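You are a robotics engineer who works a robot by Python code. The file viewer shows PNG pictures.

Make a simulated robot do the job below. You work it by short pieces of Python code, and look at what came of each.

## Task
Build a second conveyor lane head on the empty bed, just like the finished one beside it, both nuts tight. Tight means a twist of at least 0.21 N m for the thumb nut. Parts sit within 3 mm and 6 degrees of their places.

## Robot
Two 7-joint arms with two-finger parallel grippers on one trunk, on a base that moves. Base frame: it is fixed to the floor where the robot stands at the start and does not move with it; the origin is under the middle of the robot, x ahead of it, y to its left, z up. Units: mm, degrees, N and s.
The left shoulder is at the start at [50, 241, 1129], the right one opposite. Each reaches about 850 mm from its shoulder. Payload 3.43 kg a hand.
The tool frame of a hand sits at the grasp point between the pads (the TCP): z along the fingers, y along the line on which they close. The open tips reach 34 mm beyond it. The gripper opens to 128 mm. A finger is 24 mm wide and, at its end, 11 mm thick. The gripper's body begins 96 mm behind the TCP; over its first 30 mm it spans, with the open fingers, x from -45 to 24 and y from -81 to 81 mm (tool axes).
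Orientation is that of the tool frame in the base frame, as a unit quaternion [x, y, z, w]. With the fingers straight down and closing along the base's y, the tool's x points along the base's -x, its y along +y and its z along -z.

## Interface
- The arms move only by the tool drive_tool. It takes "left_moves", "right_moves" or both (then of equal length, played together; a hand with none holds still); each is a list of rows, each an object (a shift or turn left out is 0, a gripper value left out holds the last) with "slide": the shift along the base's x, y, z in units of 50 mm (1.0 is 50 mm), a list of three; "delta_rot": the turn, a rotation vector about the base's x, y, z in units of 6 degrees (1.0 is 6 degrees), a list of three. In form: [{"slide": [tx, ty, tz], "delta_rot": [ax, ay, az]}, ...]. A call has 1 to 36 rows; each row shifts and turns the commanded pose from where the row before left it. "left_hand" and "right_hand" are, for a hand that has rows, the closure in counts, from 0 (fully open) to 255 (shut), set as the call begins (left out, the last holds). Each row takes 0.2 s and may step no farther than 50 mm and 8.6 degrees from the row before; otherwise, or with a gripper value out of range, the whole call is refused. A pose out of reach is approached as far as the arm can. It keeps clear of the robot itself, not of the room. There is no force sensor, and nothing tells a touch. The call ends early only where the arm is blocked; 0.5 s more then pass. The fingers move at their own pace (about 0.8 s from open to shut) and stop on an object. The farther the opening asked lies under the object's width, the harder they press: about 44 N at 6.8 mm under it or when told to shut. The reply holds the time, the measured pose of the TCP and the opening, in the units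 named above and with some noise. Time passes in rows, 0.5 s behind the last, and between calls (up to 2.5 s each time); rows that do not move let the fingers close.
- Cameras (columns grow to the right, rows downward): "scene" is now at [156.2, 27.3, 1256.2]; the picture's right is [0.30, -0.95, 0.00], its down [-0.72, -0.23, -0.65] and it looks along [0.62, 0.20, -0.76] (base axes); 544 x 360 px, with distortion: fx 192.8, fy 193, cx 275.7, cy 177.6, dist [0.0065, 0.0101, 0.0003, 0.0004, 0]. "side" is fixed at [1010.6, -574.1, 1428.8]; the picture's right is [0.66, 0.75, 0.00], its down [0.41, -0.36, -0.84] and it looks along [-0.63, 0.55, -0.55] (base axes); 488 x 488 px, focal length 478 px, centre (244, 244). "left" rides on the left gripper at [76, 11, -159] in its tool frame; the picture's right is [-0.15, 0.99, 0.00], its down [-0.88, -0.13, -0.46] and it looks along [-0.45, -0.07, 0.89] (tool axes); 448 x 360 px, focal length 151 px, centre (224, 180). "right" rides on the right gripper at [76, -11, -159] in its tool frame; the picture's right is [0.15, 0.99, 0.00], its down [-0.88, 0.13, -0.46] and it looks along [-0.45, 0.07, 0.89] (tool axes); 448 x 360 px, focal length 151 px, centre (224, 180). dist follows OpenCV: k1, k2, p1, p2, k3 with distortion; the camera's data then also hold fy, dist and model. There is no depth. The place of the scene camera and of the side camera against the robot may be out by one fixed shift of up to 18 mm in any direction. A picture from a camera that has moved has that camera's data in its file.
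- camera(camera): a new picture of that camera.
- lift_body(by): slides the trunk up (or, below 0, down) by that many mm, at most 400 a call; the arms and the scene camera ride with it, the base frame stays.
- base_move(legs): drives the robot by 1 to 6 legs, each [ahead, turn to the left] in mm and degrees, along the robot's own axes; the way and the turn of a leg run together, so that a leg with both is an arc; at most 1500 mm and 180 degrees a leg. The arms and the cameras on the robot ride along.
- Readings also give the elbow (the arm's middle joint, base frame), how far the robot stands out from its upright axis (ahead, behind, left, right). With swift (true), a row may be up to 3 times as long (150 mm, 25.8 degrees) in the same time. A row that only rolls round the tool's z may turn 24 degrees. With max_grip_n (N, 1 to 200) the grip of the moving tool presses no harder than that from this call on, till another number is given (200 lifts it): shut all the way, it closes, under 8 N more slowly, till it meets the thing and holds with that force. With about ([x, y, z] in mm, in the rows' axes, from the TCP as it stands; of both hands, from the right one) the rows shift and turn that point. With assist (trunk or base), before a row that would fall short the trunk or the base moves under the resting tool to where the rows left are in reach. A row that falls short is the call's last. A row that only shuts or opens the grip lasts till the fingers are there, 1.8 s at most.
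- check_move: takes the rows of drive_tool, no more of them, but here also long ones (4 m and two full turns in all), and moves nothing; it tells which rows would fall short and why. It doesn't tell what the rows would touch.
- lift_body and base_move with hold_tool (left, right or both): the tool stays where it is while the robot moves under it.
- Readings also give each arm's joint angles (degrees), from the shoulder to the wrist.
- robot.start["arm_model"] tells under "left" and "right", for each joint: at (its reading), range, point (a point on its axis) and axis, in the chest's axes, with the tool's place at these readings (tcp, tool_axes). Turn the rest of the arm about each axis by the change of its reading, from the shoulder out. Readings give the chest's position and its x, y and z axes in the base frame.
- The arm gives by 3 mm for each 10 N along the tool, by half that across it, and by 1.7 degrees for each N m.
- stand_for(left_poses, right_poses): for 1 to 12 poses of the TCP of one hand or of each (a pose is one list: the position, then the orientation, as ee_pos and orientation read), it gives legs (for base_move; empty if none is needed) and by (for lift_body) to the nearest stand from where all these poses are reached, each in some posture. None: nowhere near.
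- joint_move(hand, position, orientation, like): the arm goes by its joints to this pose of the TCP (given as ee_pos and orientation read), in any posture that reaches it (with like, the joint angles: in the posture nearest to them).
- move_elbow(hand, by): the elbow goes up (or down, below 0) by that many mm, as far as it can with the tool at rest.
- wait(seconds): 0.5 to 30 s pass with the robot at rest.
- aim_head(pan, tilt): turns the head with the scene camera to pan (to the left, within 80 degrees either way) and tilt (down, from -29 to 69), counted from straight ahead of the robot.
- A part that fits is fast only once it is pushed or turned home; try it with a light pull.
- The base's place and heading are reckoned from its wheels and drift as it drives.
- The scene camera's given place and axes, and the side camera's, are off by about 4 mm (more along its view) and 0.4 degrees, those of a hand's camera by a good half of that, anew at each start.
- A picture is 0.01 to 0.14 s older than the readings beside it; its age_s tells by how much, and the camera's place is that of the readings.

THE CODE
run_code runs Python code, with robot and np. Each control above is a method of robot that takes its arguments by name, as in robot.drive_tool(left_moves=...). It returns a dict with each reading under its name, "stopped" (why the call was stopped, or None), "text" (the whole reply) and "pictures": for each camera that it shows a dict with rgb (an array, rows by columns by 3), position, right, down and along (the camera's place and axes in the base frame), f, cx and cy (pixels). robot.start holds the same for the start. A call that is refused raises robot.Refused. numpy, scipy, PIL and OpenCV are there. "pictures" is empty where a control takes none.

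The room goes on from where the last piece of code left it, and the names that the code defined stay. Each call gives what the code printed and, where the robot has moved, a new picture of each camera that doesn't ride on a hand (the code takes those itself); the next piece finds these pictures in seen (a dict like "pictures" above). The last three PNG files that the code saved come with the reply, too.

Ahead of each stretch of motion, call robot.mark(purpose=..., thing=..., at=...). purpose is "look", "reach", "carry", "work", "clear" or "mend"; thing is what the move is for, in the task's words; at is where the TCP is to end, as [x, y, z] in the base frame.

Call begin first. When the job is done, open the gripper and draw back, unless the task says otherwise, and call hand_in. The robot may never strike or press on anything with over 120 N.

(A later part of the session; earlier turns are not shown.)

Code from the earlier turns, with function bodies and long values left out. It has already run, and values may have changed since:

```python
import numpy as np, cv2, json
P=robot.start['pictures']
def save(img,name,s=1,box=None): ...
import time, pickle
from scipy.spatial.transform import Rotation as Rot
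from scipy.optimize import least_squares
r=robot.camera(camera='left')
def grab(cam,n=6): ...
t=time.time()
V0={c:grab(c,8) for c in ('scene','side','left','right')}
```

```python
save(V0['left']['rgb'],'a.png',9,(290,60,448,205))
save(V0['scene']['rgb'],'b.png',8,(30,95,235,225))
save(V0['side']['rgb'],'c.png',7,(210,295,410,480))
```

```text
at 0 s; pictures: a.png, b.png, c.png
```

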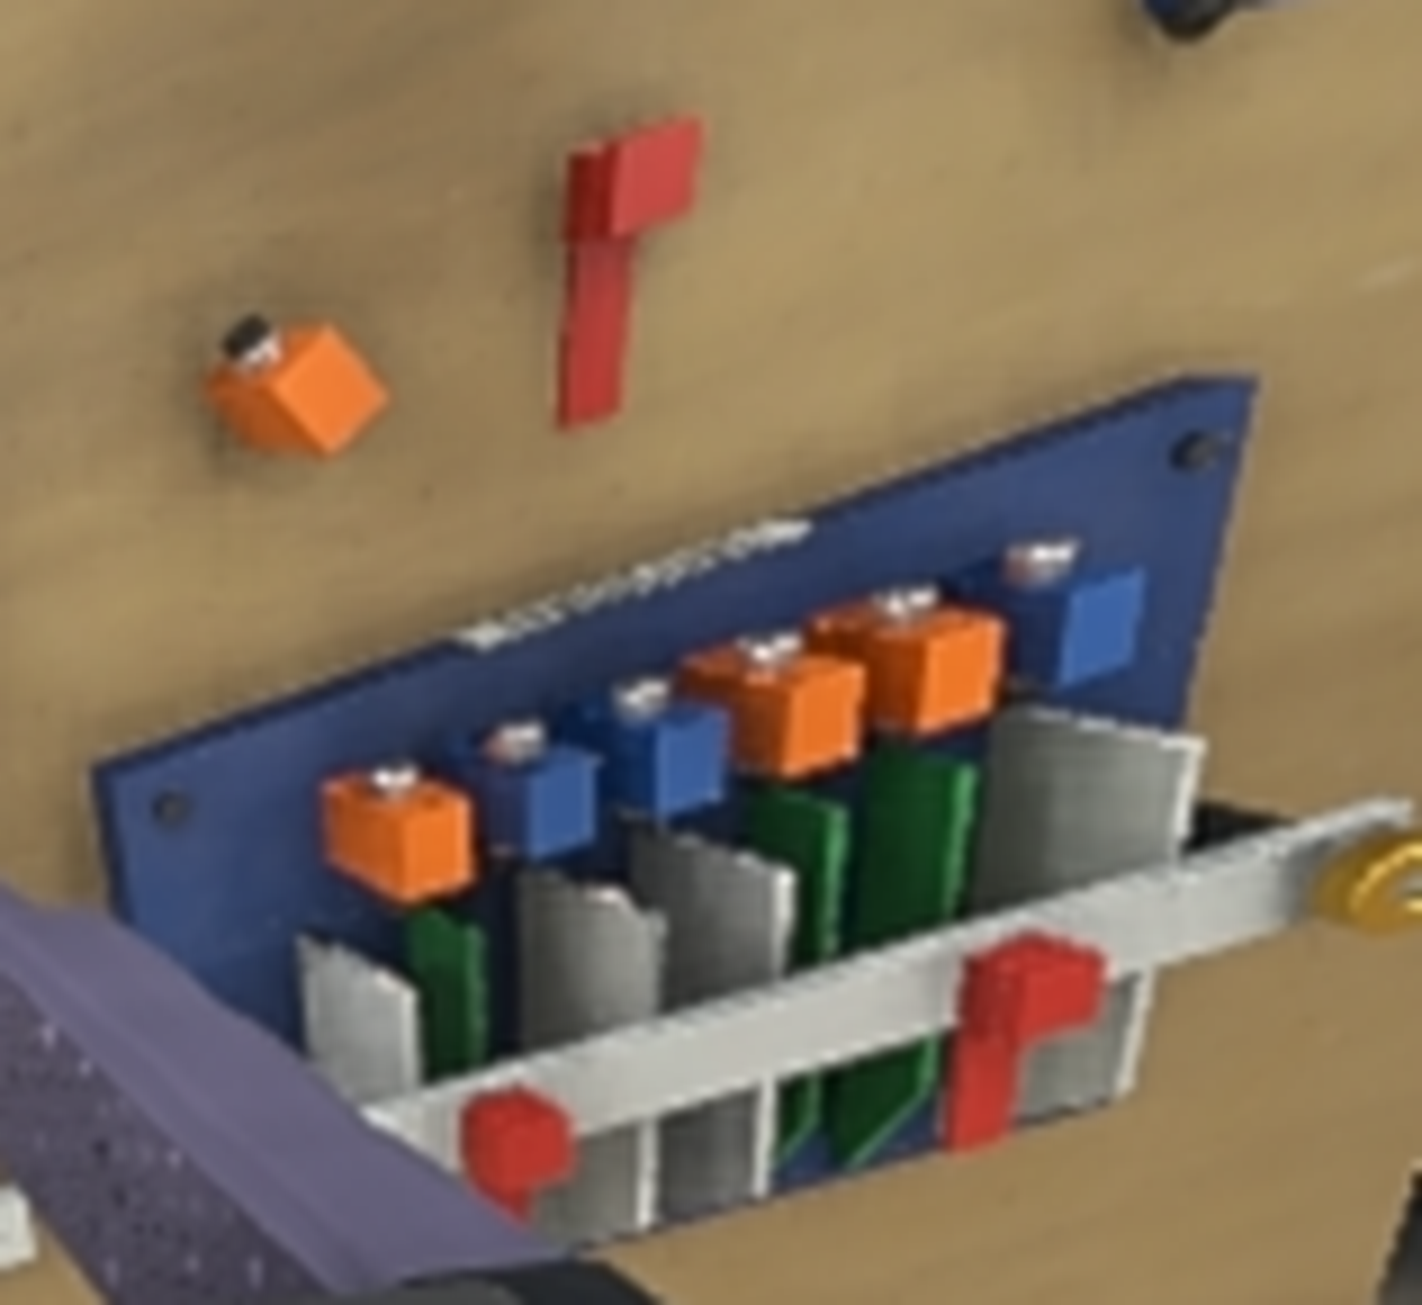

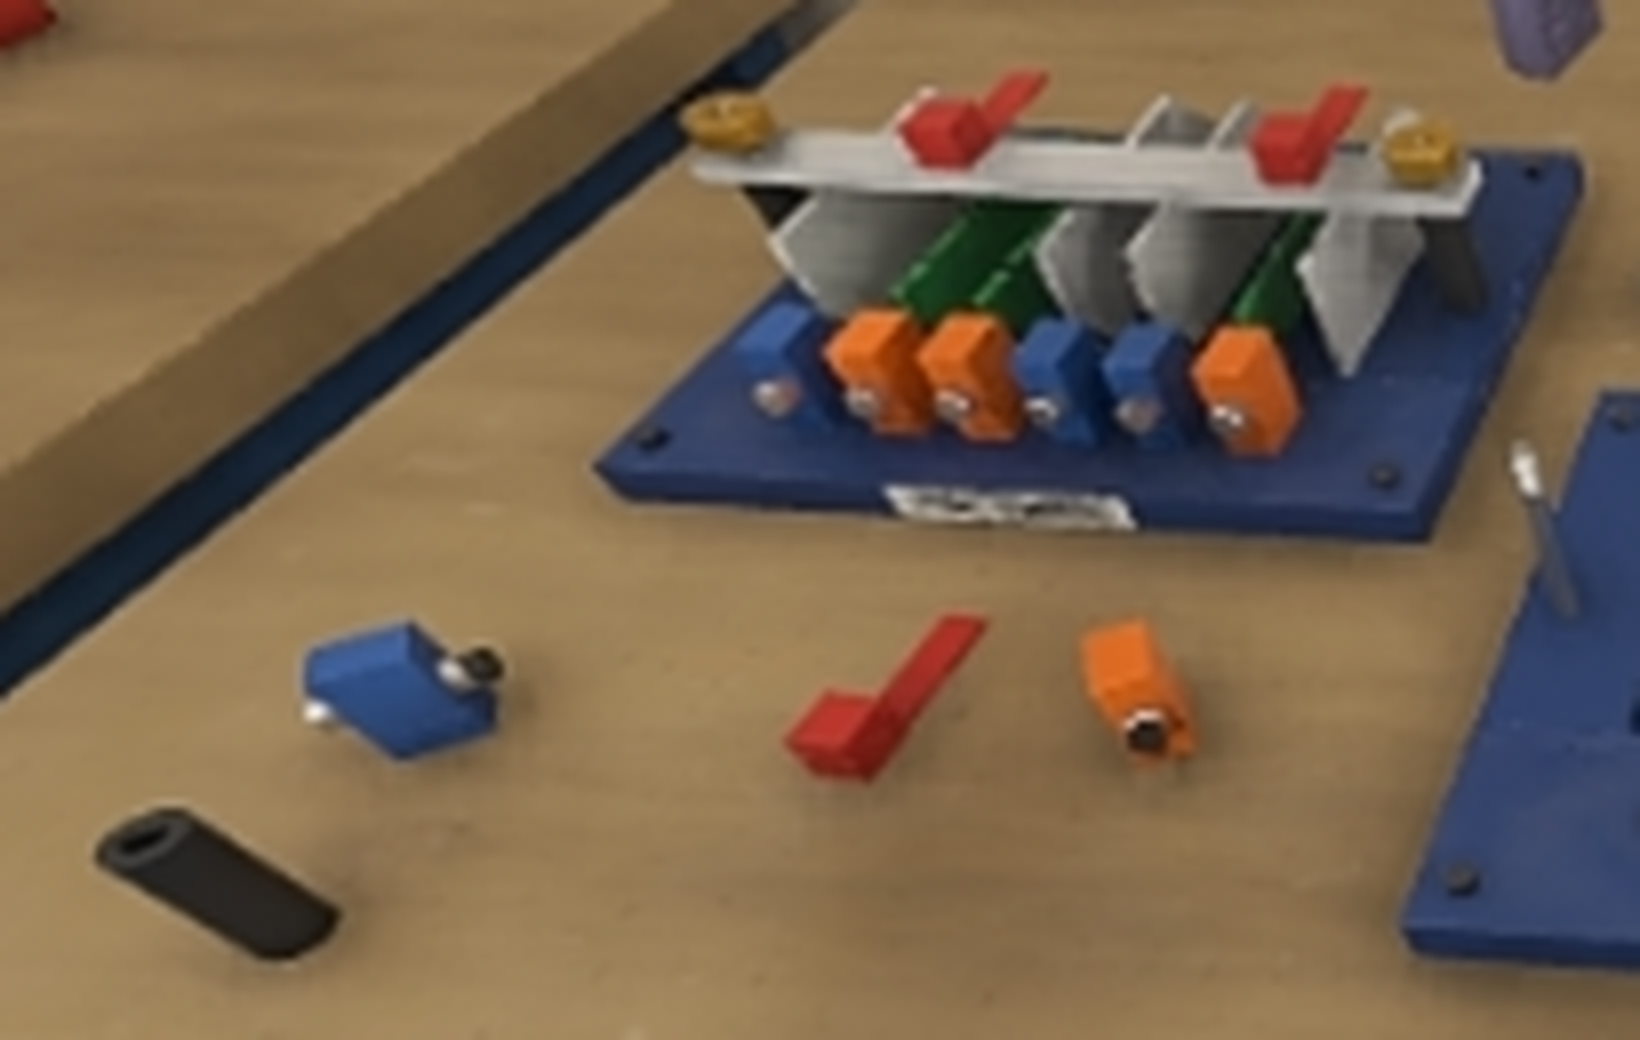

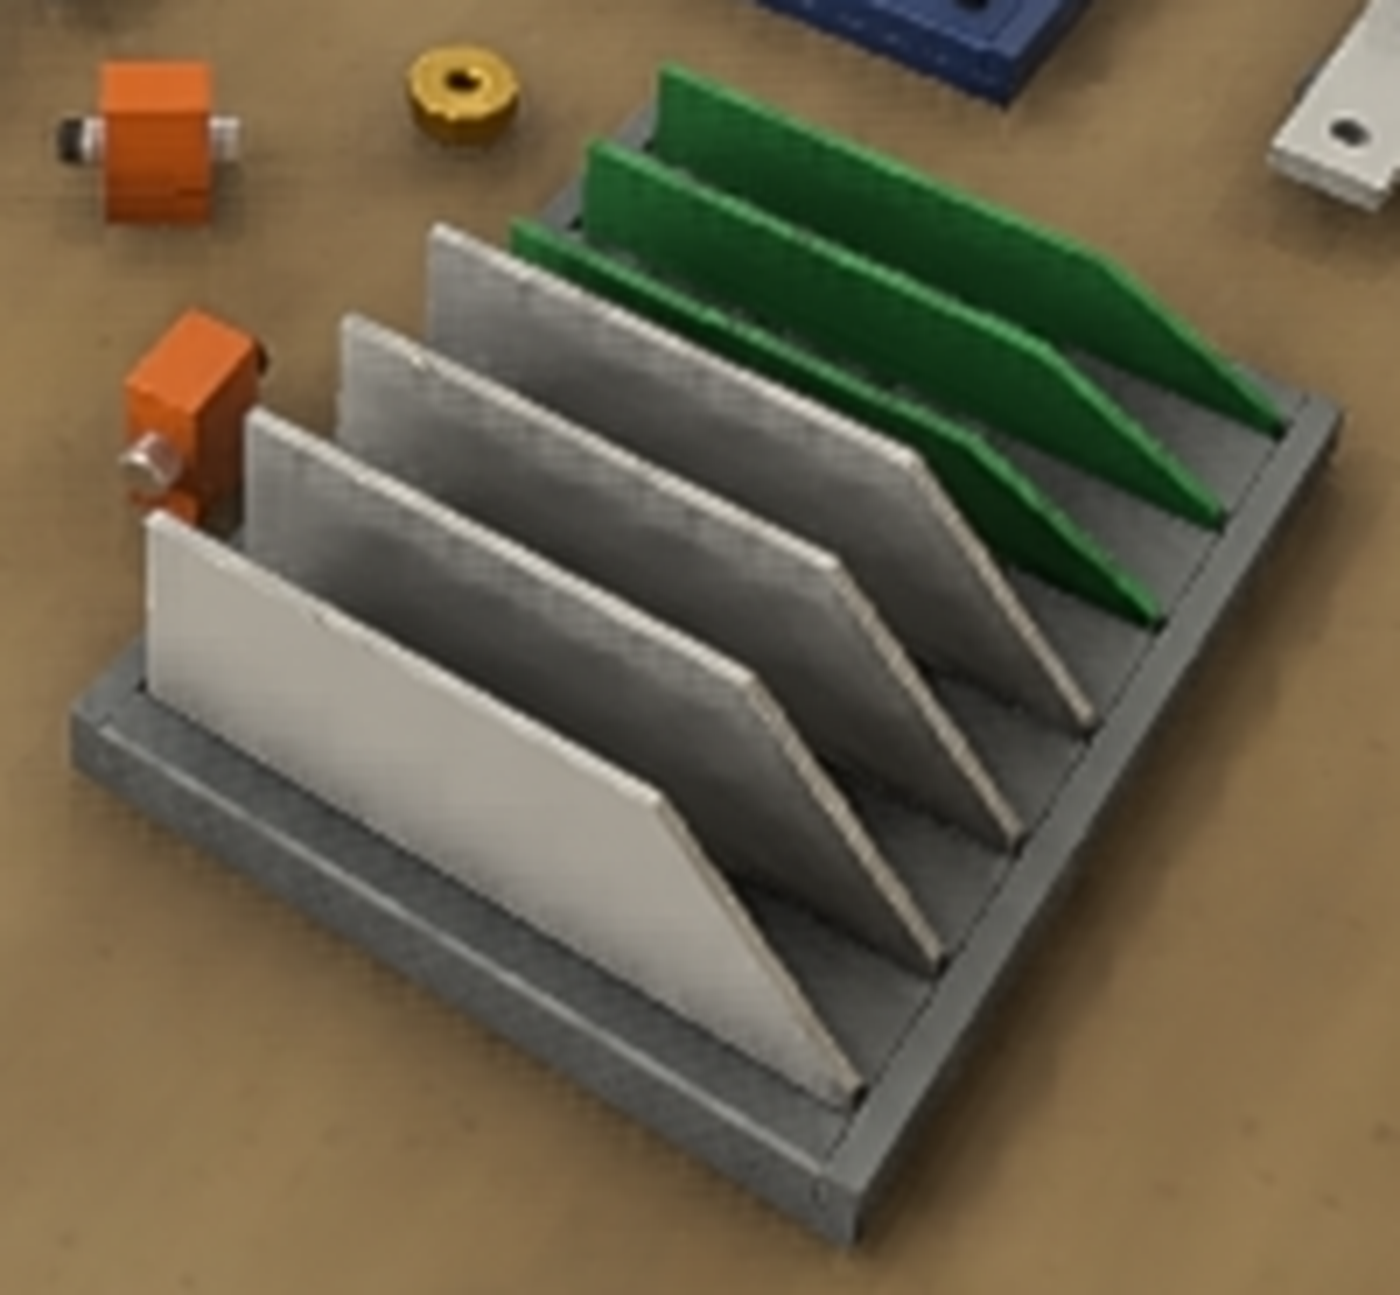

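```python
def Rc(v): 
    M=np.array([v['right'],v['down'],v['along']],float)
    U,_,Vt=np.linalg.svd(M); return U@Vt
class Cam:
    def __init__(s,v,dp=np.zeros(3),dr=np.zeros(3)):
        s.p=np.array(v['position'],float)+dp
        s.R=Rc(v)@Rot.from_rotvec(dr).as_matrix().T
        s.f=v['f']; s.fy=v.get('fy',v['f']); s.cx=v['cx']; s.cy=v['cy']; s.d=v.get('dist',None); s.rgb=v['rgb']
    def proj(s,X):
        X=np.asarray(X,float); c=(X-s.p)@s.R.T
        x=c[...,0]/c[...,2]; y=c[...,1]/c[...,2]
        if s.d is not None:
            k1,k2,p1,p2,k3=s.d; r2=x*x+y*y; g=1+k1*r2+k2*r2*r2+k3*r2**3
            x,y=x*g+2*p1*x*y+p2*(r2+2*x*x), y*g+p1*(r2+2*y*y)+2*p2*x*y
        return np.stack([s.f*x+s.cx,s.fy*y+s.cy],-1)
    def ray(s,uv):
        uv=np.asarray(uv,float); x0=(uv[...,0]-s.cx)/s.f; y0=(uv[...,1]-s.cy)/s.fy; x,y=x0,y0
        if s.d is not None:
            k1,k2,p1,p2,k3=s.d
            for i in range(20):
                r2=x*x+y*y; g=1+k1*r2+k2*r2*r2+k3*r2**3
                x,y=(x0-2*p1*x*y-p2*(r2+2*x*x))/g,(y0-p1*(r2+2*y*y)-2*p2*x*y)/g
        d=np.stack([x,y,np.ones_like(x)],-1)@s.R
        return d/np.linalg.norm(d,axis=-1,keepdims=True)
    def onz(s,uv,z):
        d=s.ray(uv); return s.p+d*((z-s.p[2])/d[...,2])[...,None]
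def tri(obs):
    A=np.zeros((3,3));b=np.zeros(3)
    for c,uv in obs:
        d=c.ray(uv); M=np.eye(3)-np.outer(d,d); A+=M;b+=M@c.p
    X=np.linalg.solve(A,b)
    return X
OBS={}
def add(cam,org,s,**k):
    for n,p in k.items(): OBS.setdefault(n,{})[cam]=np.array(org)+np.array(p)/s
def addl(cam,org,s,pre,L):
    for i,p in enumerate(L):
        if p is not None: add(cam,org,s,**{f'{pre}{i}':p})
o=(195,110)
add('scene',o,7,sNL=(123,665),sNR=(973,718),sFL=(264,260),sFR=(912,293),tipL=(176,285),tipR=(972,325),hL=(318,124),hR=(890,149),pinL=(494,125),pinR=(779,137),cNL=(73,708),cNR=(1023,768),cFL=(247,238),cFR=(943,270))
addl('scene',o,7,'peg',[(297,607),(398,612),(498,619),(598,624),(699,631),(801,637)])
addl('scene',o,7,'sn',[(279,533),(371,539),(465,545),(559,551),(653,557),(748,563),(844,569)])
addl('scene',o,7,'sf',[(358,253),(435,256),(512,260),(588,264),(666,267),(745,271),(825,274)])
o=(235,180)
add('side',o,7,sNL=(599,159),sNR=(137,527),sFL=(1186,346),sFR=(797,794),tipL=(914,68),tipR=(487,435),hL=(1504,447),hR=(1174,936),pinL=(1418,562),pinR=(1252,808),cNL=(585,141),cNR=(70,543),cFL=(1259,354),cFR=(833,872),mNR=(1156,210),nutA=(288,885))
addl('side',o,7,'peg',[(584,229),(534,270),(481,314),(426,358),(368,405),(309,455)])
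addl('side',o,7,'sn',[(705,263),(657,305),(605,349),(554,395),None,(441,495),(378,546)])
addl('side',o,7,'sf',[(1175,416),(1132,466),(1087,519),(1043,574),(995,629),(946,688),(893,748)])
o=(150,80)
add('left',o,7,sNL=(816,122),sNR=(118,417),sFR=(346,838),hL=(970,824),pinL=(794,882),cNL=(846,62),cNR=(68,400),cFR=(340,871))
addl('left',o,7,'peg',[(687,253),(597,291),(511,327),(426,360),(345,396),(263,426)])
addl('left',o,7,'sn',[(757,335),(671,367),(588,399),(507,431),(426,463),(349,493),(275,522)])
addl('left',o,7,'sf',[(853,686),(777,712),(706,736),(633,757),(565,781),(498,804),(431,825)])
add('left',(290,60),9,mNR=(171,807),mNL=(1194,452))
add('left',(0,0),3.5,nutB=(304,654),spB=(222,631))
o=(155,150)
add('right',o,7,sNL=(1434,118),nutA=(593,381),nutB=(140,277),cNL=(1472,83),sFL=(1305,478))
addl('right',o,7,'peg',[(1302,180),(1228,186),(1153,191),(1077,197),(1004,202)])
addl('right',o,7,'sn',[(1305,240),(1236,245),(1163,249),(1092,254)])
add('scene',(335,115),8,nutA=(262,503),nutB=(1130,757),spB=(1384,856))
add('scene',(30,95),8,mNR=(1385,475),mNL=(651,437),spA=(143,836))
add('side',(110,255),7,nutB=(318,747),spB=(142,544))
add('side',(340,130),8,spA=(229,126))
names=list(OBS); cams=['scene','side','left','right']
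C0={c:Cam(V0[c]) for c in cams}
X0=np.array([tri([(C0[c],uv) for c,uv in OBS[n].items()]) for n in names])
def unpack(x):
    sh=x[24:27]
    C={c:Cam(V0[c],x[6*i:6*i+3],x[6*i+3:6*i+6]) for i,c in enumerate(cams)}
    return C,x[24:].reshape(-1,3)
def res(x):
    C,X=unpack(x); r=[]
    for n,p in zip(names,X):
        for c,uv in OBS[n].items(): r+=list((C[c].proj(p)-uv)/0.3)
    for i,c in enumerate(cams):
        sp,sr=(10,0.4) if i<2 else (1.5,0.2)
        r+=list(x[6*i:6*i+3]/sp)+list(np.degrees(x[6*i+3:6*i+6])/sr)
    return np.array(r)
s=least_squares(res,np.r_[np.zeros(24),X0.ravel()],loss='soft_l1',x_scale='jac')
C0,X=unpack(s.x); PT=dict(zip(names,X))
np.set_printoptions(precision=2,suppress=True,linewidth=150)
for i,c in enumerate(cams): print(c,s.x[6*i:6*i+3],np.degrees(s.x[6*i+3:6*i+6]))
for n in names: print(n,PT[n],{c:np.round(C0[c].proj(PT[n])-uv,1).tolist() for c,uv in OBS[n].items()})
```

```text
scene [-1.09 -5.82 -8.12] [ 0.11 -0.5  -0.13]
side [ 5.68 -8.1  -1.38] [-0.29  0.17  0.11]
left [-0.   -0.34  0.12] [-0.04  0.02 -0.05]
right [-0.09  0.64  0.05] [0.07 0.01 0.09]
sNL [351.07 238.49 864.72] {'scene': [0.1, -0.1], 'side': [-0.1, 0.1], 'left': [0.1, -0.1], 'right': [0.1, 0.0]}
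sNR [414.33 -36.02 866.09] {'scene': [-0.0, 0.3], 'side': [0.2, -0.1], 'left': [-0.2, 0.2]}
sFL [557.88 286.67 863.6 ] {'scene': [0.1, -0.0], 'side': [0.0, -0.0], 'right': [0.1, -0.1]}
sFR [620.99  11.3  865.93] {'scene': [0.2, -0.4], 'side': [-0.1, 0.1], 'left': [0.4, -0.3]}
tipL [459.89 259.95 935.25] {'scene': [0.2, 0.4], 'side': [0.2, -0.2]}
tipR [521.27  -7.78 938.22] {'scene': [-0.1, -0.2], 'side': [-0.1, 0.1]}
hL [656.89 305.05 865.68] {'scene': [0.1, 0.0], 'side': [0.0, -0.0], 'left': [0.1, -0.1]}
hR [718.93  36.4  867.09] {'scene': [-0.1, -0.1], 'side': [-0.1, 0.0]}
pinL [675.52 221.01 871.4 ] {'scene': [-0.1, -0.3], 'side': [-0.3, 0.2], 'left': [0.3, 0.1]}
pinR [706.5   88.47 872.03] {'scene': [-0.2, -0.3], 'side': [-0.1, 0.1]}
cNL [334.15 249.75 860.75] {'scene': [-0.4, -0.7], 'side': [-0.3, 0.3], 'left': [-0.1, -0.1], 'right': [-0.1, 0.1]}
cNR [404.14 -53.76 862.87] {'scene': [0.1, -0.2], 'side': [0.0, 0.1], 'left': [0.0, -0.4]}
cFL [573.63 304.11 860.39] {'scene': [-0.1, -0.2], 'side': [-0.1, 0.1]}
cFR [643.7   -0.03 860.45] {'scene': [0.1, 0.3], 'side': [0.4, -0.1], 'left': [-0.3, -0.2]}
peg0 [386.83 190.03 870.08] {'scene': [0.2, 0.1], 'side': [-0.0, 0.0], 'left': [0.1, 0.1], 'right': [0.3, -0.1]}
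peg1 [394.82 156.27 870.82] {'scene': [0.0, 0.0], 'side': [-0.1, -0.0], 'left': [0.1, 0.1], 'right': [0.0, -0.0]}
peg2 [402.51 122.9  870.7 ] {'scene': [0.0, -0.0], 'side': [-0.1, -0.0], 'left': [0.1, 0.0], 'right': [-0.1, 0.0]}
peg3 [410.14  89.4  871.27] {'scene': [0.1, 0.1], 'side': [-0.1, -0.0], 'left': [0.2, 0.2], 'right': [0.1, -0.1]}
peg4 [417.84  56.13 871.47] {'scene': [0.1, -0.0], 'side': [0.0, -0.0], 'left': [0.1, -0.1], 'right': [-0.0, 0.0]}
peg5 [425.41  22.87 871.4 ] {'scene': [0.1, 0.1], 'side': [-0.1, -0.1], 'left': [0.5, 0.2]}
sn0 [420.08 214.65 861.96] {'scene': [-0.1, 0.0], 'side': [0.1, 0.0], 'left': [-0.2, -0.0], 'right': [0.1, 0.0]}
sn1 [427.37 181.49 862.25] {'scene': [-0.1, 0.0], 'side': [0.0, -0.1], 'left': [-0.1, 0.1], 'right': [-0.2, -0.0]}
sn2 [434.75 147.75 862.36] {'scene': [-0.2, 0.1], 'side': [0.1, -0.1], 'left': [-0.2, 0.1], 'right': [-0.1, 0.0]}
sn3 [442.55 114.55 862.39] {'scene': [-0.3, 0.0], 'side': [0.0, -0.0], 'left': [-0.1, 0.1], 'right': [-0.1, 0.0]}
sn4 [450.24  80.7  862.67] {'scene': [0.0, -0.0], 'left': [0.0, -0.0]}
sn5 [458.01  47.26 862.35] {'scene': [0.1, 0.1], 'side': [0.0, -0.0], 'left': [0.1, 0.0]}
sn6 [465.13  13.85 862.85] {'scene': [0.1, 0.1], 'side': [0.3, -0.0], 'left': [-0.1, -0.1]}
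sf0 [577.57 251.23 861.28] {'scene': [-0.1, -0.1], 'side': [-0.1, 0.1], 'left': [-0.0, -0.0]}
sf1 [585.34 217.02 861.66] {'scene': [0.0, -0.0], 'side': [0.0, -0.0], 'left': [-0.0, -0.1]}
sf2 [592.91 183.56 861.39] {'scene': [0.0, 0.0], 'side': [0.2, -0.1], 'left': [-0.3, -0.2]}
sf3 [600.53 150.37 860.93] {'scene': [0.1, 0.2], 'side': [0.0, -0.1], 'left': [0.1, 0.1]}
sf4 [608.13 116.97 861.6 ] {'scene': [0.0, 0.2], 'side': [0.1, -0.1], 'left': [-0.1, -0.0]}
sf5 [615.99  83.54 861.85] {'scene': [-0.1, 0.1], 'side': [0.1, -0.0], 'left': [-0.2, -0.0]}
sf6 [623.32  49.94 862.64] {'scene': [-0.2, 0.1], 'side': [0.0, -0.0], 'left': [-0.2, 0.2]}
mNR [500.48 355.39 863.97] {'side': [0.0, -0.0], 'left': [0.0, 0.0], 'scene': [0.0, 0.1]}
nutA [ 554.33 -110.56  860.6 ] {'side': [-0.2, 0.1], 'right': [0.1, 0.1], 'scene': [-0.2, -0.2]}
mNL [438.29 632.52 861.04] {'left': [0.0, -0.0], 'scene': [0.1, 0.0]}
nutB [ 524.76 -344.82  860.93] {'left': [-0.2, 0.4], 'right': [0.0, -0.0], 'scene': [-0.0, 0.4], 'side': [0.1, 0.0]}
spB [ 477.53 -357.44  896.98] {'left': [0.1, -0.2], 'scene': [0.0, -0.2], 'side': [-0.1, -0.0]}
spA [243.61 568.49 893.67] {'scene': [0.0, 0.0], 'side': [0.0, -0.0]}
at 0 s; pictures: none, as the robot has not moved
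```

```python
d=PT['peg0']-PT['peg5']+PT['sn0']-PT['sn6']+PT['sf0']-PT['sf6']; th=np.degrees(np.arctan2(-d[0],d[1]))
d2=sum(PT[f'sf{i}']-PT[f'sn{i}'] for i in range(7)); print(th,np.degrees(np.arctan2(d2[1],d2[0])))
O=np.mean([PT[k] for k in('sNL','sNR','sFL','sFR')],0); O[2]=0
RW=Rot.from_euler('z',th,degrees=True).as_matrix()
toW=lambda p:(np.asarray(p)-O)@RW
for n in names: print(n,toW(PT[n]))
def T(*a):
    ob=[(C0[c],np.array(o)+np.array(p)/s) for c,o,s,p in a]
    X=tri(ob); return toW(X),np.round([np.linalg.norm(c.proj(X)-uv) for c,uv in ob],1)
sc=lambda p:('scene',(335,115),8,p); sd=lambda p:('side',(210,295),7,p); sd2=lambda p:('side',(110,255),7,p)
print('plates near top')
for a,b in zip([(243,326),(346,331),(450,338),(594,289),(704,293),(818,297),(935,301)],[(666,66),(596,141),(520,221),(440,228),(351,316),(257,410),(157,513)]): print(T(sc(a),sd(b)))
print('plates far top')
for a,b in zip([(172,121),(262,125),(352,128),(477,88),(571,90),(669,93),(767,97)],[(1103,257),(1040,342),(975,437),(911,456),(835,563),(750,675),(657,795)]): print(T(sc(a),sd(b)))
print('rack NR top',T(sc((889,430)),sd((70,712))),'FL',T(sc((93,106)),sd((1342,408))))
print('orange1 top',[T(sc(a),sd2(b)) for a,b in [((543,539),(909,342)),((507,565),(912,389)),((588,623),(803,390)),((626,596),(803,343))]])
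print('flag',[T(sc(a),sd2(b)) for a,b in [((810,801),(531,554)),((866,797),(489,593)),((1069,1016),(262,437)),((984,1019),(318,392)),((1021,936),(326,466)),((941,936),(379,424))]])
print('table edge',[toW(C0['scene'].onz(np.array(p)/3,848)) for p in [(0,680),(800,735),(1630,793)]])
for z in (800,850,900,950,1000): print(z,C0['right'].onz(np.array([[1230,262],[1130,252],[1400,235]])/3.5,z))
print('knee',tri([(C0['right'],np.array([850,330])/3.5),(C0['left'],np.array([575,262])/3.5)]))
print('screw waist',tri([(C0['right'],np.array([1038,213])/3.5),(C0['side'],np.array([413,581])/3)]),tri([(C0['right'],np.array([968,150])/3.5),(C0['side'],np.array([346,554])/3)]))
print('screen',tri([(C0['right'],np.array([1230,112])/3.5),(C0['side'],np.array([452,361])/3)]))
print('slot waist',tri([(C0['right'],np.array([1130,220])/3.5),(C0['side'],np.array([523,527])/3)]))
```

```text
12.803662842283302 12.858927123662408
sNL [-106.51  140.48  864.72]
sNR [-105.67 -141.23  866.09]
sFL [105.83 141.63 863.6 ]
sFR [ 106.35 -140.88  865.93]
tipL [  4.35 137.29 935.25]
tipR [   4.88 -137.38  938.22]
hL [206.45 137.61 865.68]
hR [ 207.41 -138.1   867.09]
pinL [206.    51.53 871.4 ]
pinR [206.84 -84.58 872.03]
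cNL [-120.52  155.21  860.75]
cNR [-119.53 -156.27  862.87]
cFL [125.05 155.14 860.39]
cFR [ 125.98 -156.96  860.45]
peg0 [-82.38  85.3  870.08]
peg1 [-82.07  50.61 870.82]
peg2 [-81.97  16.36 870.7 ]
peg3 [-81.95 -18.   871.27]
peg4 [-81.82 -52.14 871.47]
peg5 [-81.81 -86.26 871.4 ]
sn0 [-44.5  101.94 861.96]
sn1 [-44.74  67.99 862.25]
sn2 [-45.02  33.45 862.36]
sn3 [-44.78  -0.65 862.39]
sn4 [-44.77 -35.37 862.67]
sn5 [-44.61 -69.69 862.35]
sn6 [ -45.07 -103.86  862.85]
sf0 [117.18 102.71 861.28]
sf1 [117.17  67.63 861.66]
sf2 [117.14  33.32 861.39]
sf3 [117.22  -0.73 860.93]
sf4 [117.23 -34.99 861.6 ]
sf5 [117.48 -69.32 861.85]
sf6 [ 117.18 -103.71  862.64]
mNR [ 65.09 221.37 863.97]
nutA [  14.34 -244.93  860.6 ]
mNL [ 65.85 505.38 861.04]
nutB [ -66.42 -466.82  860.93]
spB [-115.26 -468.66  896.98]
spA [-138.17  486.09  893.67]
plates near top
(array([  69.47, -240.78,  889.84]), array([0.3, 0.4]))
(array([  69.73, -274.77,  890.08]), array([0.4, 0.6]))
(array([  69.47, -308.74,  889.88]), array([0.5, 0.8]))
(array([  69.39, -343.33,  914.01]), array([0.5, 0.9]))
(array([  69.26, -377.19,  914.43]), array([0.5, 0.7]))
(array([  69.24, -411.37,  915.03]), array([0.5, 0.8]))
(array([  69.51, -445.94,  915.44]), array([0.6, 0.9]))
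plates far top
(array([ 185.05, -239.59,  891.21]), array([0.4, 0.7]))
(array([ 184.99, -273.57,  891.62]), array([0.2, 0.5]))
(array([ 185.82, -307.78,  891.61]), array([0.2, 0.4]))
(array([ 184.04, -342.74,  913.99]), array([0.4, 0.7]))
(array([ 184.83, -376.74,  914.11]), array([0.3, 0.7]))
(array([ 184.73, -411.07,  914.59]), array([0.4, 0.8]))
(array([ 184.3 , -445.06,  914.69]), array([0.4, 0.8]))
rack NR top (array([  60.48, -461.87,  865.05]), array([0.3, 0.5])) FL (array([ 239.17, -224.64,  862.13]), array([0.2, 0.4]))
orange1 top [(array([ -21.49, -307.2 ,  891.51]), array([0.6, 0.8])), (array([ -20.35, -305.51,  876.06]), array([0., 0.])), (array([ -41.67, -321.75,  876.32]), array([0.1, 0.1])), (array([ -42.13, -322.97,  891.84]), array([0.7, 0.8]))]
flag [(array([ -79.55, -383.53,  847.67]), array([0.2, 0.2])), (array([ -77.66, -399.74,  848.51]), array([0.1, 0.1])), (array([-149.06, -403.72,  863.81]), array([0., 0.])), (array([-151.15, -383.05,  862.89]), array([0.3, 0.3])), (array([-127.96, -402.85,  864.89]), array([0.2, 0.2])), (array([-129.23, -383.45,  863.89]), array([0.3, 0.3]))]
table edge [array([-184.64,  586.  ,  848.  ]), array([-184.91,    4.27,  848.  ]), array([-172.29, -527.48,  848.  ])]
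800 [[113.31 126.99 800.  ]
 [118.93  44.72 800.  ]
 [ 77.14 250.09 800.  ]]
850 [[125.12  93.4  850.  ]
 [130.18  19.17 850.  ]
 [ 92.47 204.49 850.  ]]
900 [[136.92  59.81 900.  ]
 [141.44  -6.39 900.  ]
 [107.81 158.88 900.  ]]
950 [[148.72  26.22 950.  ]
 [152.69 -31.95 950.  ]
 [123.14 113.27 950.  ]]
1000 [[ 160.53   -7.37 1000.  ]
 [ 163.95  -57.51 1000.  ]
 [ 138.48   67.66 1000.  ]]
knee [ 187.37 -127.94  428.08]
screw waist [ 133.21 -109.72  935.66] [ 121.18 -158.22  964.48]
screen [ 147.68  -91.27 1095.59]
slot waist [138.87 -39.58 950.48]
at 0 s; pictures: none, as the robot has not moved
```

```python
AM=robot.start['arm_model']
def fk(h,q,full=False):
    m=AM[h]; R=np.eye(3); t=np.zeros(3); pts=[]
    for i in range(7):
        a=np.array(m['axis'][i]); a=a/np.linalg.norm(a); p=np.array(m['point'][i])
        pts.append(R@p+t)
        Ri=Rot.from_rotvec(a*np.radians(q[i]-m['at'][i])).as_matrix()
        t=R@(p-Ri@p)+t; R=R@Ri
    out=(R@np.array(m['tcp'])+t, R@np.array(m['tool_axes']).T)
    return out+(pts,) if full else out
def Rdown(yaw):  # yaw = azimuth of tool x (camera side), base frame, deg
    c,s=np.cos(np.radians(yaw)),np.sin(np.radians(yaw))
    return np.array([[c,s,0],[s,-c,0],[0,0,-1.]])
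def ik(h,p,R,q0=None):
    m=AM[h]; rg=np.array(m['range']); q0=np.array(q0 if q0 is not None else [60,50,-70,90,-20,90,0.])
    def f(q):
        P_,R_=fk(h,q); mid=rg.mean(1); hw=(rg[:,1]-rg[:,0])/2
        return np.r_[P_-p,Rot.from_matrix(R_@R.T).as_rotvec()*300,0.5*((q-mid)/hw)**3]
    s=least_squares(f,np.clip(q0,rg[:,0]+1,rg[:,1]-1),bounds=(rg[:,0],rg[:,1]))
    return s.x,np.linalg.norm(s.fun[:6])
fromW=lambda w:RW@np.asarray(w,float)+O
tests=[('right',(140,-446,910),0),('right',(140,-446,990),0),('right',(140,-240,910),0),('right',(25,103,910),0),('right',(25,103,990),0),('right',(-82,51,905),0),('right',(-82,-86,905),0),('right',(-112,-258,895),-25),('right',(-115,-305,895),-90),('right',(-115,-305,990),-90),('right',(-140,-393,885),0),('right',(-140,-393,1020),0),('right',(4,137,1000),0),('left',(207,0,890),90),('left',(207,0,1000),90),('left',(4,0,990),90),('left',(-138,486,905),0),('left',(4,137,1020),0),('left',(-82,-86,905),0)]
def totarget(w,yaw,bx,by,bh,zc):
    Rb=Rot.from_euler('z',bh,degrees=True).as_matrix()
    return Rb.T@(fromW(w)-[bx,by,zc]),Rdown(yaw+th-bh)
for zc in (1128,1190):
    print(zc)
    for h,w,yaw in tests:
        p,R=totarget(w,yaw,119.4,10.4,10,zc); q,e=ik(h,p,R); print(h,w,yaw,np.round(q),round(e,1),np.round(fk(h,q,True)[2][3]))
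for zc in (1128,1190):
    L={'left':[],'right':[]}
    for h,w,yaw in tests:
        p,R=totarget(w,yaw,119.4,10.4,10,zc); L[h].append(list(p+[0,0,1128])+list(Rot.from_matrix(R).as_quat()))
    print(robot.stand_for(left_poses=L['left'],right_poses=L['right'][:12]))
```

```text
1128
right (140, -446, 910) 0 [ 98.  52. -99.  73. -84.  88.  17.] 0.0 [ 254. -474.   25.]
right (140, -446, 990) 0 [ 110.   50. -105.   70.  -78.   95.   16.] 0.0 [ 253. -466.   68.]
right (140, -240, 910) 0 [ 100.   33. -102.   82.  -81.   85.   45.] 0.0 [ 318. -393.   43.]
right (25, 103, 910) 0 [ 99. -15. -97.  68. -78.  84.  79.] 0.0 [ 340. -140.   44.]
right (25, 103, 990) 0 [111. -16. -97.  65. -67.  88.  76.] 0.0 [ 324. -137.  102.]
right (-82, 51, 905) 0 [105.  -5. -99. 101. -77.  77. 101.] 0.0 [ 348. -194.   74.]
right (-82, -86, 905) 0 [ 107.   21. -102.  124.  -80.   76.   97.] 0.0 [ 336. -332.   81.]
right (-112, -258, 895) -25 [ 99.  62. -98. 143. -88.  86. 102.] 0.0 [ 212. -506.   22.]
right (-115, -305, 895) -90 [ 93.  74. -92. 143. -89.  90. 156.] 0.0 [ 154. -534.    5.]
right (-115, -305, 990) -90 [120.  72. -98. 139. -68.  96. 155.] 0.0 [ 152. -529.   57.]
right (-140, -393, 885) 0 [ 10. 111. -21. 142. -85.  68.  42.] 0.0 [  50. -534.  104.]
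right (-140, -393, 1020) 0 [ 89.  89. -57. 135. -67. 112.  48.] 0.0 [  70. -551.   10.]
right (4, 137, 1000) 0 [112. -22. -95.  59. -65.  89.  77.] 0.0 [ 310. -106.  105.]
left (207, 0, 890) 90 [  95.    6. -101.   51.  -80.   85.  137.] 0.0 [360. 254.  21.]
left (207, 0, 1000) 90 [ 107.    3. -104.   46.  -69.   93.  133.] 0.0 [348. 240.  86.]
left (4, 0, 990) 90 [ 131.   17. -118.  106.  -54.   70.  165.] 0.0 [283. 316. 191.]
left (-138, 486, 905) 0 [ 51. 124. -66. 121. -77.  71.   3.] 0.0 [-66. 509. 106.]
left (4, 137, 1020) 0 [ 121.   47. -102.  116.  -66.   91.   70.] 0.0 [245. 455. 112.]
left (-82, -86, 905) 0 [ 106.    5. -101.  111.  -78.   76.  106.] 0.0 [349. 248.  83.]
1190
right (140, -446, 910) 0 [ 88.  52. -96.  72. -89.  83.  17.] 0.0 [ 256. -473.   -8.]
right (140, -446, 990) 0 [ 101.   52. -101.   72.  -83.   90.   17.] 0.0 [ 254. -473.   35.]
right (140, -240, 910) 0 [  91.   33. -100.   82.  -88.   81.   46.] 0.0 [ 321. -392.    2.]
right (25, 103, 910) 0 [ 89. -15. -98.  67. -88.  83.  80.] 0.0 [ 343. -139.   -7.]
right (25, 103, 990) 0 [102. -15. -97.  68. -75.  85.  79.] 0.0 [ 338. -140.   58.]
right (-82, 51, 905) 0 [  93.   -5. -101.  101.  -89.   78.  103.] 0.0 [ 357. -192.   12.]
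right (-82, -86, 905) 0 [  95.   20. -105.  123.  -93.   76.  100.] 0.0 [ 347. -329.   23.]
right (-112, -258, 895) -25 [  82.   62.  -97.  141. -103.   84.  103.] 0.0 [ 213. -505.  -25.]
right (-115, -305, 895) -90 [  69.   73.  -83.  141. -104.   87.  156.] 0.0 [ 153. -532.  -37.]
right (-115, -305, 990) -90 [104.  74. -95. 142. -81.  92. 156.] 0.0 [ 154. -533.   24.]
right (-140, -393, 885) 0 [  -4.  104.  -20.  140. -100.   64.   47.] 0.0 [  73. -544.   64.]
right (-140, -393, 1020) 0 [ 21. 116. -15. 140. -69.  77.  37.] 0.0 [  22. -523.  128.]
right (4, 137, 1000) 0 [103. -21. -96.  63. -74.  86.  81.] 0.0 [ 324. -109.   61.]
left (207, 0, 890) 90 [ 87.   5. -98.  49. -87.  82. 137.] 0.0 [360. 251. -21.]
left (207, 0, 1000) 90 [ 100.    5. -103.   50.  -75.   88.  136.] 0.0 [356. 251.  52.]
left (4, 0, 990) 90 [ 123.   17. -120.  109.  -63.   64.  170.] 0.0 [308. 313. 158.]
left (-138, 486, 905) 0 [ 41. 120. -71. 121. -82.  58.   5.] 0.0 [-36. 519. 109.]
left (4, 137, 1020) 0 [ 111.   49. -102.  120.  -76.   87.   72.] 0.0 [256. 461.  76.]
left (-82, -86, 905) 0 [  95.    5. -103.  110.  -90.   76.  108.] 0.0 [360. 246.  22.]
{'stopped': None, 'text': 'legs: None\nby: None', 'legs': None, 'by': None, 'pictures': {}}
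{'stopped': None, 'text': 'legs: [[0.0, 45.0], [106.1, 0.0], [0.0, -60.0]]\nby: 0.0', 'legs': [[0.0, 45.0], [106.1, 0.0], [0.0, -60.0]], 'by': 0.0, 'pictures': {}}
at 0 s; pictures: scene, side
```

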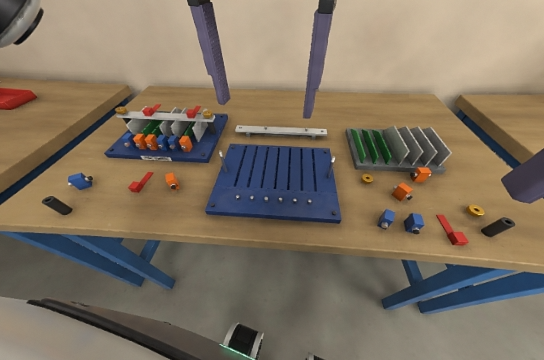

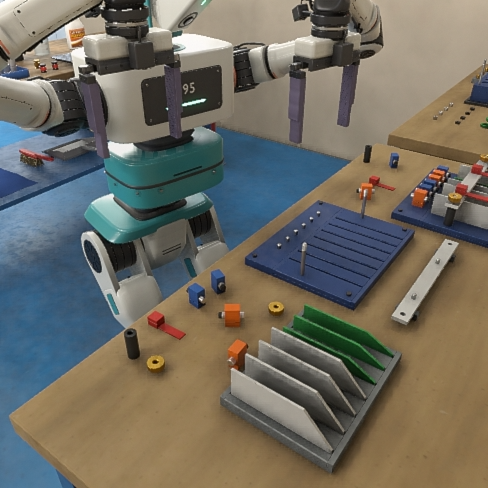

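```python
def margins(bx,by,bh,zc):
    out=[]
    for h,w,yaw in tests:
        p,R=totarget(w,yaw,bx,by,bh,zc); q,e=ik(h,p,R); out.append((h,w,q,e))
    return out
for a,t in [(70,6),(90,6),(70,13),(90,13),(100,13),(80,10),(100,18)]:
    bx,by=a*np.cos(np.radians(t/2)),a*np.sin(np.radians(t/2))
    o=margins(bx,by,t,1160)
    Q=np.array([x[2] for x in o]); 
    print(a,t,'err',round(max(x[3] for x in o),1),'j4 min/max',Q[:,3].min().round(),Q[:,3].max().round(),'j2 min',Q[:,1].min().round(),'right j4 min',Q[:13,3].min().round())
```

```text
70 6 err 22.5 j4 min/max 26.0 129.0 j2 min -23.0 right j4 min 43.0
90 6 err 19.3 j4 min/max 42.0 133.0 j2 min -23.0 right j4 min 52.0
70 13 err 17.9 j4 min/max 8.0 135.0 j2 min -19.0 right j4 min 55.0
90 13 err 2.7 j4 min/max 8.0 139.0 j2 min -18.0 right j4 min 60.0
100 13 err 0.0 j4 min/max 24.0 141.0 j2 min -17.0 right j4 min 62.0
80 10 err 0.2 j4 min/max 10.0 134.0 j2 min -23.0 right j4 min 52.0
100 18 err 12.5 j4 min/max 8.0 144.0 j2 min -23.0 right j4 min 70.0
at 0 s; pictures: none, as the robot has not moved
```

```python
a,t=100,12
bx,by=a*np.cos(np.radians(t/2)),a*np.sin(np.radians(t/2))
for zc in (1128,1170):
  for h,w,yaw in tests:
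    p,R=totarget(w,yaw,bx,by,t,zc); q,e=ik(h,p,R)
    r=robot.stand_for(**{h+'_poses':[list(p+[0,0,1128])+list(Rot.from_matrix(R).as_quat())]})
    print(zc,h,w,yaw,np.round(q),r['legs'],r['by'])
```

```text
1128 right (140, -446, 910) 0 [ 97.  52. -99.  68. -85.  89.  15.] [[75.0, 0.0]] 0.0
1128 right (140, -446, 990) 0 [ 109.   50. -104.   65.  -79.   95.   13.] [[75.0, 0.0]] 0.0
1128 right (140, -240, 910) 0 [  99.   34. -102.   79.  -81.   85.   43.] [[75.0, 0.0]] 0.0
1128 right (25, 103, 910) 0 [ 99. -13. -98.  67. -78.  84.  77.] [[75.0, 0.0]] 0.0
1128 right (25, 103, 990) 0 [110. -13. -98.  63. -67.  88.  74.] [[75.0, 0.0]] 0.0
1128 right (-82, 51, 905) 0 [ 104.   -2. -100.  101.  -78.   78.   99.] [] 0.0
1128 right (-82, -86, 905) 0 [ 106.   24. -103.  122.  -81.   77.   95.] [] 0.0
1128 right (-112, -258, 895) -25 [ 98.  65. -97. 140. -88.  87. 100.] [] 0.0
1128 right (-115, -305, 895) -90 [ 91.  76. -90. 141. -89.  90. 154.] [] 0.0
1128 right (-115, -305, 990) -90 [119.  74. -97. 137. -70.  98. 153.] [] 0.0
1128 right (-140, -393, 885) 0 [ 12. 111. -24. 139. -84.  68.  41.] [] 0.0
1128 right (-140, -393, 1020) 0 [ 24. 120.  -8. 133. -58.  85.  32.] [] 0.0
1128 right (4, 137, 1000) 0 [111. -20. -96.  58. -66.  90.  76.] [[0.0, 45.0], [106.1, 0.0], [0.0, -45.0]] 0.0
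1128 left (207, 0, 890) 90 [ 92.  -4. -97.  33. -84.  88. 128.] [[150.0, 0.0]] 0.0
1128 left (207, 0, 1000) 90 [102.  -9. -97.  23. -77.  98. 123.] [[150.0, 0.0]] 0.0
1128 left (4, 0, 990) 90 [ 128.   14. -116.  100.  -55.   72.  162.] [] 0.0
1128 left (-138, 486, 905) 0 [ 40. 119. -55. 119. -76.  70.   6.] [] 0.0
1128 left (4, 137, 1020) 0 [ 120.   42. -102.  110.  -67.   90.   66.] [] 0.0
1128 left (-82, -86, 905) 0 [ 105.    3. -101.  105.  -78.   77.  100.] [] 0.0
1170 right (140, -446, 910) 0 [ 91.  52. -96.  68. -87.  85.  15.] [[75.0, 0.0]] 0.0
1170 right (140, -446, 990) 0 [ 103.   52. -102.   67.  -82.   92.   14.] [[75.0, 0.0]] 0.0
1170 right (140, -240, 910) 0 [  94.   34. -100.   79.  -85.   83.   43.] [[75.0, 0.0]] 0.0
1170 right (25, 103, 910) 0 [ 92. -13. -98.  66. -84.  83.  78.] [[75.0, 0.0]] 0.0
1170 right (25, 103, 990) 0 [104. -13. -98.  66. -73.  86.  76.] [[75.0, 0.0]] 0.0
1170 right (-82, 51, 905) 0 [  97.   -2. -101.  100.  -85.   78.  101.] [] 0.0
1170 right (-82, -86, 905) 0 [  99.   24. -104.  122.  -89.   77.   97.] [] 0.0
1170 right (-112, -258, 895) -25 [ 87.  65. -96. 140. -98.  85. 100.] [] 0.0
1170 right (-115, -305, 895) -90 [ 76.  76. -85. 140. -99.  87. 154.] [] 0.0
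1170 right (-115, -305, 990) -90 [108.  75. -95. 139. -78.  94. 154.] [] 0.0
1170 right (-140, -393, 885) 0 [  3. 107. -24. 138. -93.  64.  44.] [] 0.0
1170 right (-140, -393, 1020) 0 [ 23. 117. -14. 136. -65.  79.  35.] [] 0.0
1170 right (4, 137, 1000) 0 [105. -19. -96.  61. -72.  87.  78.] [[0.0, 45.0], [106.1, 0.0], [0.0, -45.0]] 0.0
1170 left (207, 0, 890) 90 [ 87.  -5. -95.  32. -88.  85. 127.] [[150.0, 0.0]] 0.0
1170 left (207, 0, 1000) 90 [ 99.  -6. -98.  30. -78.  93. 126.] [[150.0, 0.0]] 0.0
1170 left (4, 0, 990) 90 [ 122.   14. -117.  102.  -61.   69.  165.] [] 0.0
1170 left (-138, 486, 905) 0 [ 36. 116. -59. 119. -80.  63.   7.] [] 0.0
1170 left (4, 137, 1020) 0 [ 114.   43. -102.  113.  -72.   87.   68.] [] 0.0
1170 left (-82, -86, 905) 0 [  98.    3. -102.  105.  -85.   77.  102.] [] 0.0
at 0 s; pictures: scene, side
```

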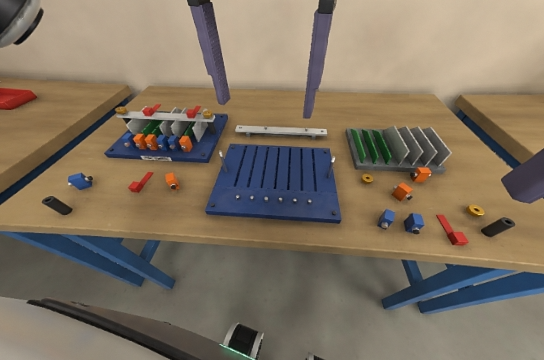

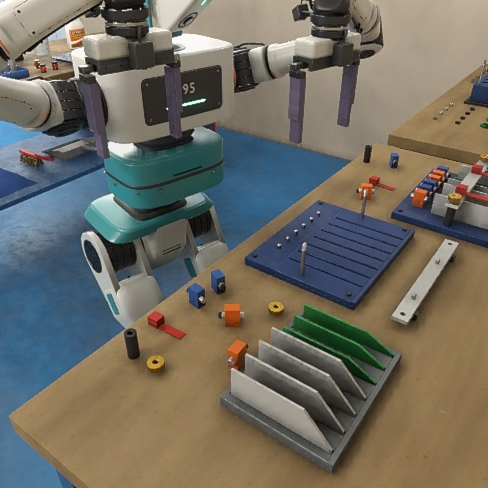

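```python
def pose_of(r,h): return np.array(r[h+'_ee_pos'],float),Rot.from_quat(r[h+'_orientation']).as_matrix()
def longrows(p0,y0,seq):
    rows=[]
    for p,y in seq:
        n=int(max(1,np.ceil(abs(y-y0)/90)))
        for i in range(n): rows.append({'slide':list((p-p0)/50/n),'delta_rot':[0,0,(y-y0)/6/n]})
        p0,y0=p,y
    return rows
def chk(h,seq,bx,by,bh,zc,y0):
    S=[]
    for w,yaw in seq:
        p,R=totarget(w,yaw,bx,by,bh,zc); S.append((p+[0,0,1128],yaw+th-bh))
    rows=longrows(pose_of(robot.start,h)[0],y0,S)
    return robot.check_move(**{h+'_moves':rows})
for zc in (1128,1170):
    print(chk('right',[((140,-446,990),0),((140,-446,910),0),((140,-446,990),0),((25,103,990),0),((25,103,910),0),((4,137,1000),0),((-115,-305,990),-90),((-115,-305,895),-90),((-140,-393,885),0),((-140,-393,1020),0)],bx,by,t,zc,-180)['text'])
    print(chk('left',[((-138,486,1000),0),((-138,486,905),0),((207,25,1000),90),((207,25,890),90),((4,25,990),90)],bx,by,t,zc,180)['text'])
```

```text
right hand would fall short: row 1, 2, 3, 4, 5, 6, 7, 8, 9, 10, 11, 12 (row 1: joint 6, 7 at its end (1 is at the shoulder); short by 17.0 mm and 8.0 degrees; another posture of the arm reaches the last pose; with assist the robot looks for a place from which the rows are in reach)
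left hand would fall short: row 1, 2, 3, 4, 5, 6 (row 1: joint 6, 7 at its end (1 is at the shoulder); short by 81.0 mm and 32.0 degrees; another posture of the arm reaches the last pose; with assist the robot looks for a place from which the rows are in reach)
right hand would fall short: row 1, 2, 3, 4, 5, 6, 7, 8, 9, 10, 11, 12 (row 1: joint 6, 7 at its end (1 is at the shoulder); short by 17.0 mm and 8.0 degrees; another posture of the arm reaches the last pose; with assist the robot looks for a place from which the rows are in reach)
left hand would fall short: row 1, 2, 3, 4, 5, 6 (row 1: joint 6, 7 at its end (1 is at the shoulder); short by 83.0 mm and 32.0 degrees; another posture of the arm reaches the last pose; with assist the robot looks for a place from which the rows are in reach)
at 0 s; pictures: scene, side
```

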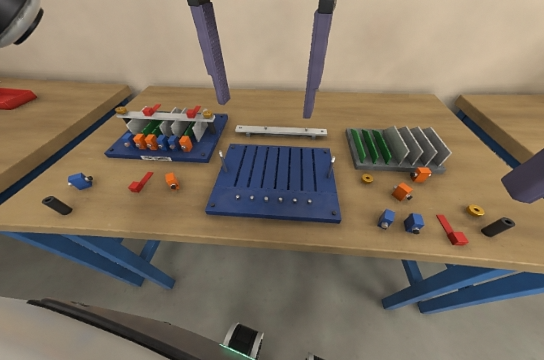

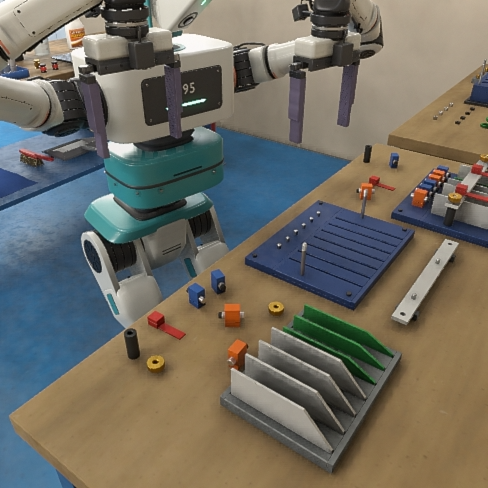

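```python
for zc in (1128,1170):
    print(chk('right',[((140,-446,990),0),((140,-446,910),0),((140,-446,990),0),((25,103,990),0),((25,103,910),0),((4,137,1000),0),((-115,-305,990),-90),((-115,-305,895),-90),((-140,-393,885),0),((-140,-393,1020),0)],bx,by,t,zc,180)['text'])
    print(chk('left',[((-138,486,1000),0),((-138,486,905),0),((207,25,1000),90),((207,25,890),90),((4,25,990),90)],bx,by,t,zc,-180)['text'])
    print(chk('left',[((-138,486,1000),0),((-138,486,905),0),((207,0,1000),90),((207,0,890),90),((4,0,990),90)],bx,by,t,zc,-180)['text'])
```

```text
right hand would fall short: row 5, 6, 7, 8 (row 5: the arm would meet the other arm; short by 128.0 mm and 0.0 degrees; another posture of the arm reaches the last pose; with assist the robot looks for a place from which the rows are in reach)
every row is in reach
every row is in reach
right hand would fall short: row 5, 6, 7, 8 (row 5: the arm would meet the other arm; short by 128.0 mm and 0.0 degrees; another posture of the arm reaches the last pose; with assist the robot looks for a place from which the rows are in reach)
every row is in reach
every row is in reach
at 0 s; pictures: scene, side
```

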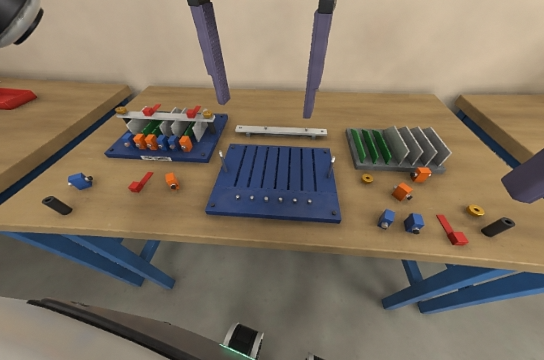

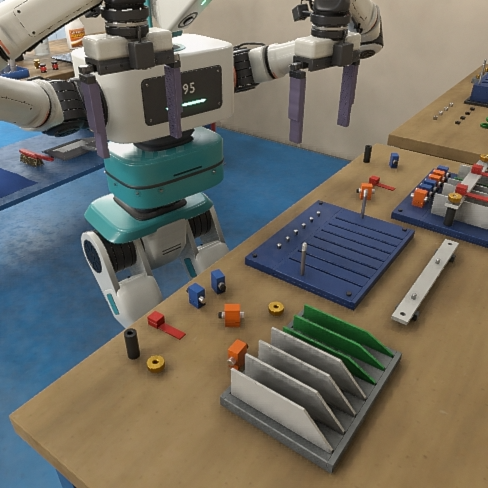

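```python
def brief(r):
    print('t',r['time_s'],'stopped',r['stopped'])
    for h in ('left','right'):
        p,R=pose_of(r,h); print(h,p,'yaw %.2f'%np.degrees(np.arctan2(R[1,0],R[0,0])),'tilt',np.degrees(R[:2,2]),'open',r[h+'_opening'],r[h+'_joint angles'])
    print(r['robot x, y, heading'],r['chest position'],r['stands out'])
robot.mark(purpose='reach',thing='the empty bed and its parts',at=[500,220,1128])
r=robot.base_move(legs=[[100,12]]); brief(r); print(r['text']); LAST=r
```

```text
t 1.4 stopped None
left [ 487.3  221.4 1127. ] yaw -167.94 tilt [0. 0.] open 127.8 [110.0, 28.2, -73.1, 91.0, -70.0, 114.9, -109.9]
right [ 447.4 -125.7 1152.8] yaw -167.94 tilt [0.11 0.01] open 128.3 [122.2, 48.7, -74.4, 113.1, -51.5, 115.2, -103.6]
[94.5, 15.2, 12.1] [99.8, 11.0, 1128.3] [468.0, 280.0, 439.0, 527.0]
time_s: 1.4
left_ee_pos: [487.3, 221.4, 1127.0]
left_orientation: [-0.105, 0.994, 0.0, 0.0]
left_opening: 127.8
left_joint angles: [110.0, 28.2, -73.1, 91.0, -70.0, 114.9, -109.9]
left_elbow: [327.1, 440.1, 1229.6]
right_ee_pos: [447.4, -125.7, 1152.8]
right_orientation: [-0.105, 0.994, 0.0, 0.001]
right_opening: 128.3
right_joint angles: [122.2, 48.7, -74.4, 113.1, -51.5, 115.2, -103.6]
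right_elbow: [427.0, -390.5, 1250.2]
trunk travel left (down, up): [-300.0, 101.0]
robot x, y, heading: [94.5, 15.2, 12.1]
stands out: [468.0, 280.0, 439.0, 527.0]
chest position: [99.8, 11.0, 1128.3]
chest axes: [[0.9778, 0.2096, -0.0005], [-0.2096, 0.9778, -0.0001], [0.0005, 0.0002, 1.0]]
head pan, tilt: [17.6, 49.1]
at 1 s; pictures: scene, side
```

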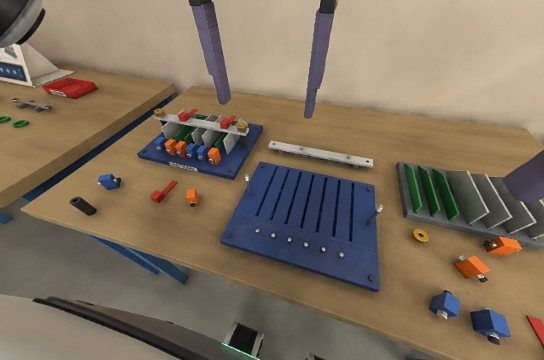

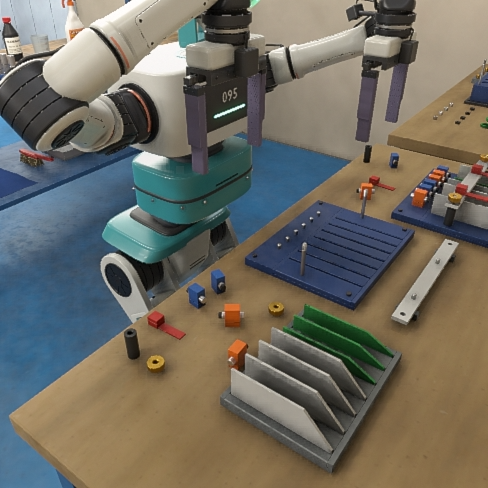

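```python
V1={c:grab(c,5) for c in ('scene','side','left','right')}
for c,v in V1.items(): print(c,v['position'],v['right'],v['down'],v['along'])
save(V1['left']['rgb'],'a.png',5,(60,40,400,260))
save(V1['right']['rgb'],'b.png',5,(100,60,440,260))
save(V1['scene']['rgb'],'c.png',6,(130,95,400,300))
```

```text
scene [ 247.    71.1 1256.1] [ 0.5  -0.87 -0.  ] [-0.66 -0.37 -0.65] [ 0.57  0.32 -0.76]
side [1010.7 -574.1 1428.8] [0.66 0.75 0.  ] [ 0.41 -0.36 -0.84] [-0.63  0.55 -0.55]
left [ 409.9  215.6 1287.1] [-0.06  1.    0.  ] [0.89 0.06 0.46] [ 0.45  0.03 -0.89]
right [ 374.9 -151.5 1312. ] [-0.35  0.94  0.  ] [0.83 0.31 0.46] [ 0.43  0.16 -0.89]
at 1 s; pictures: a.png, b.png, c.png
```

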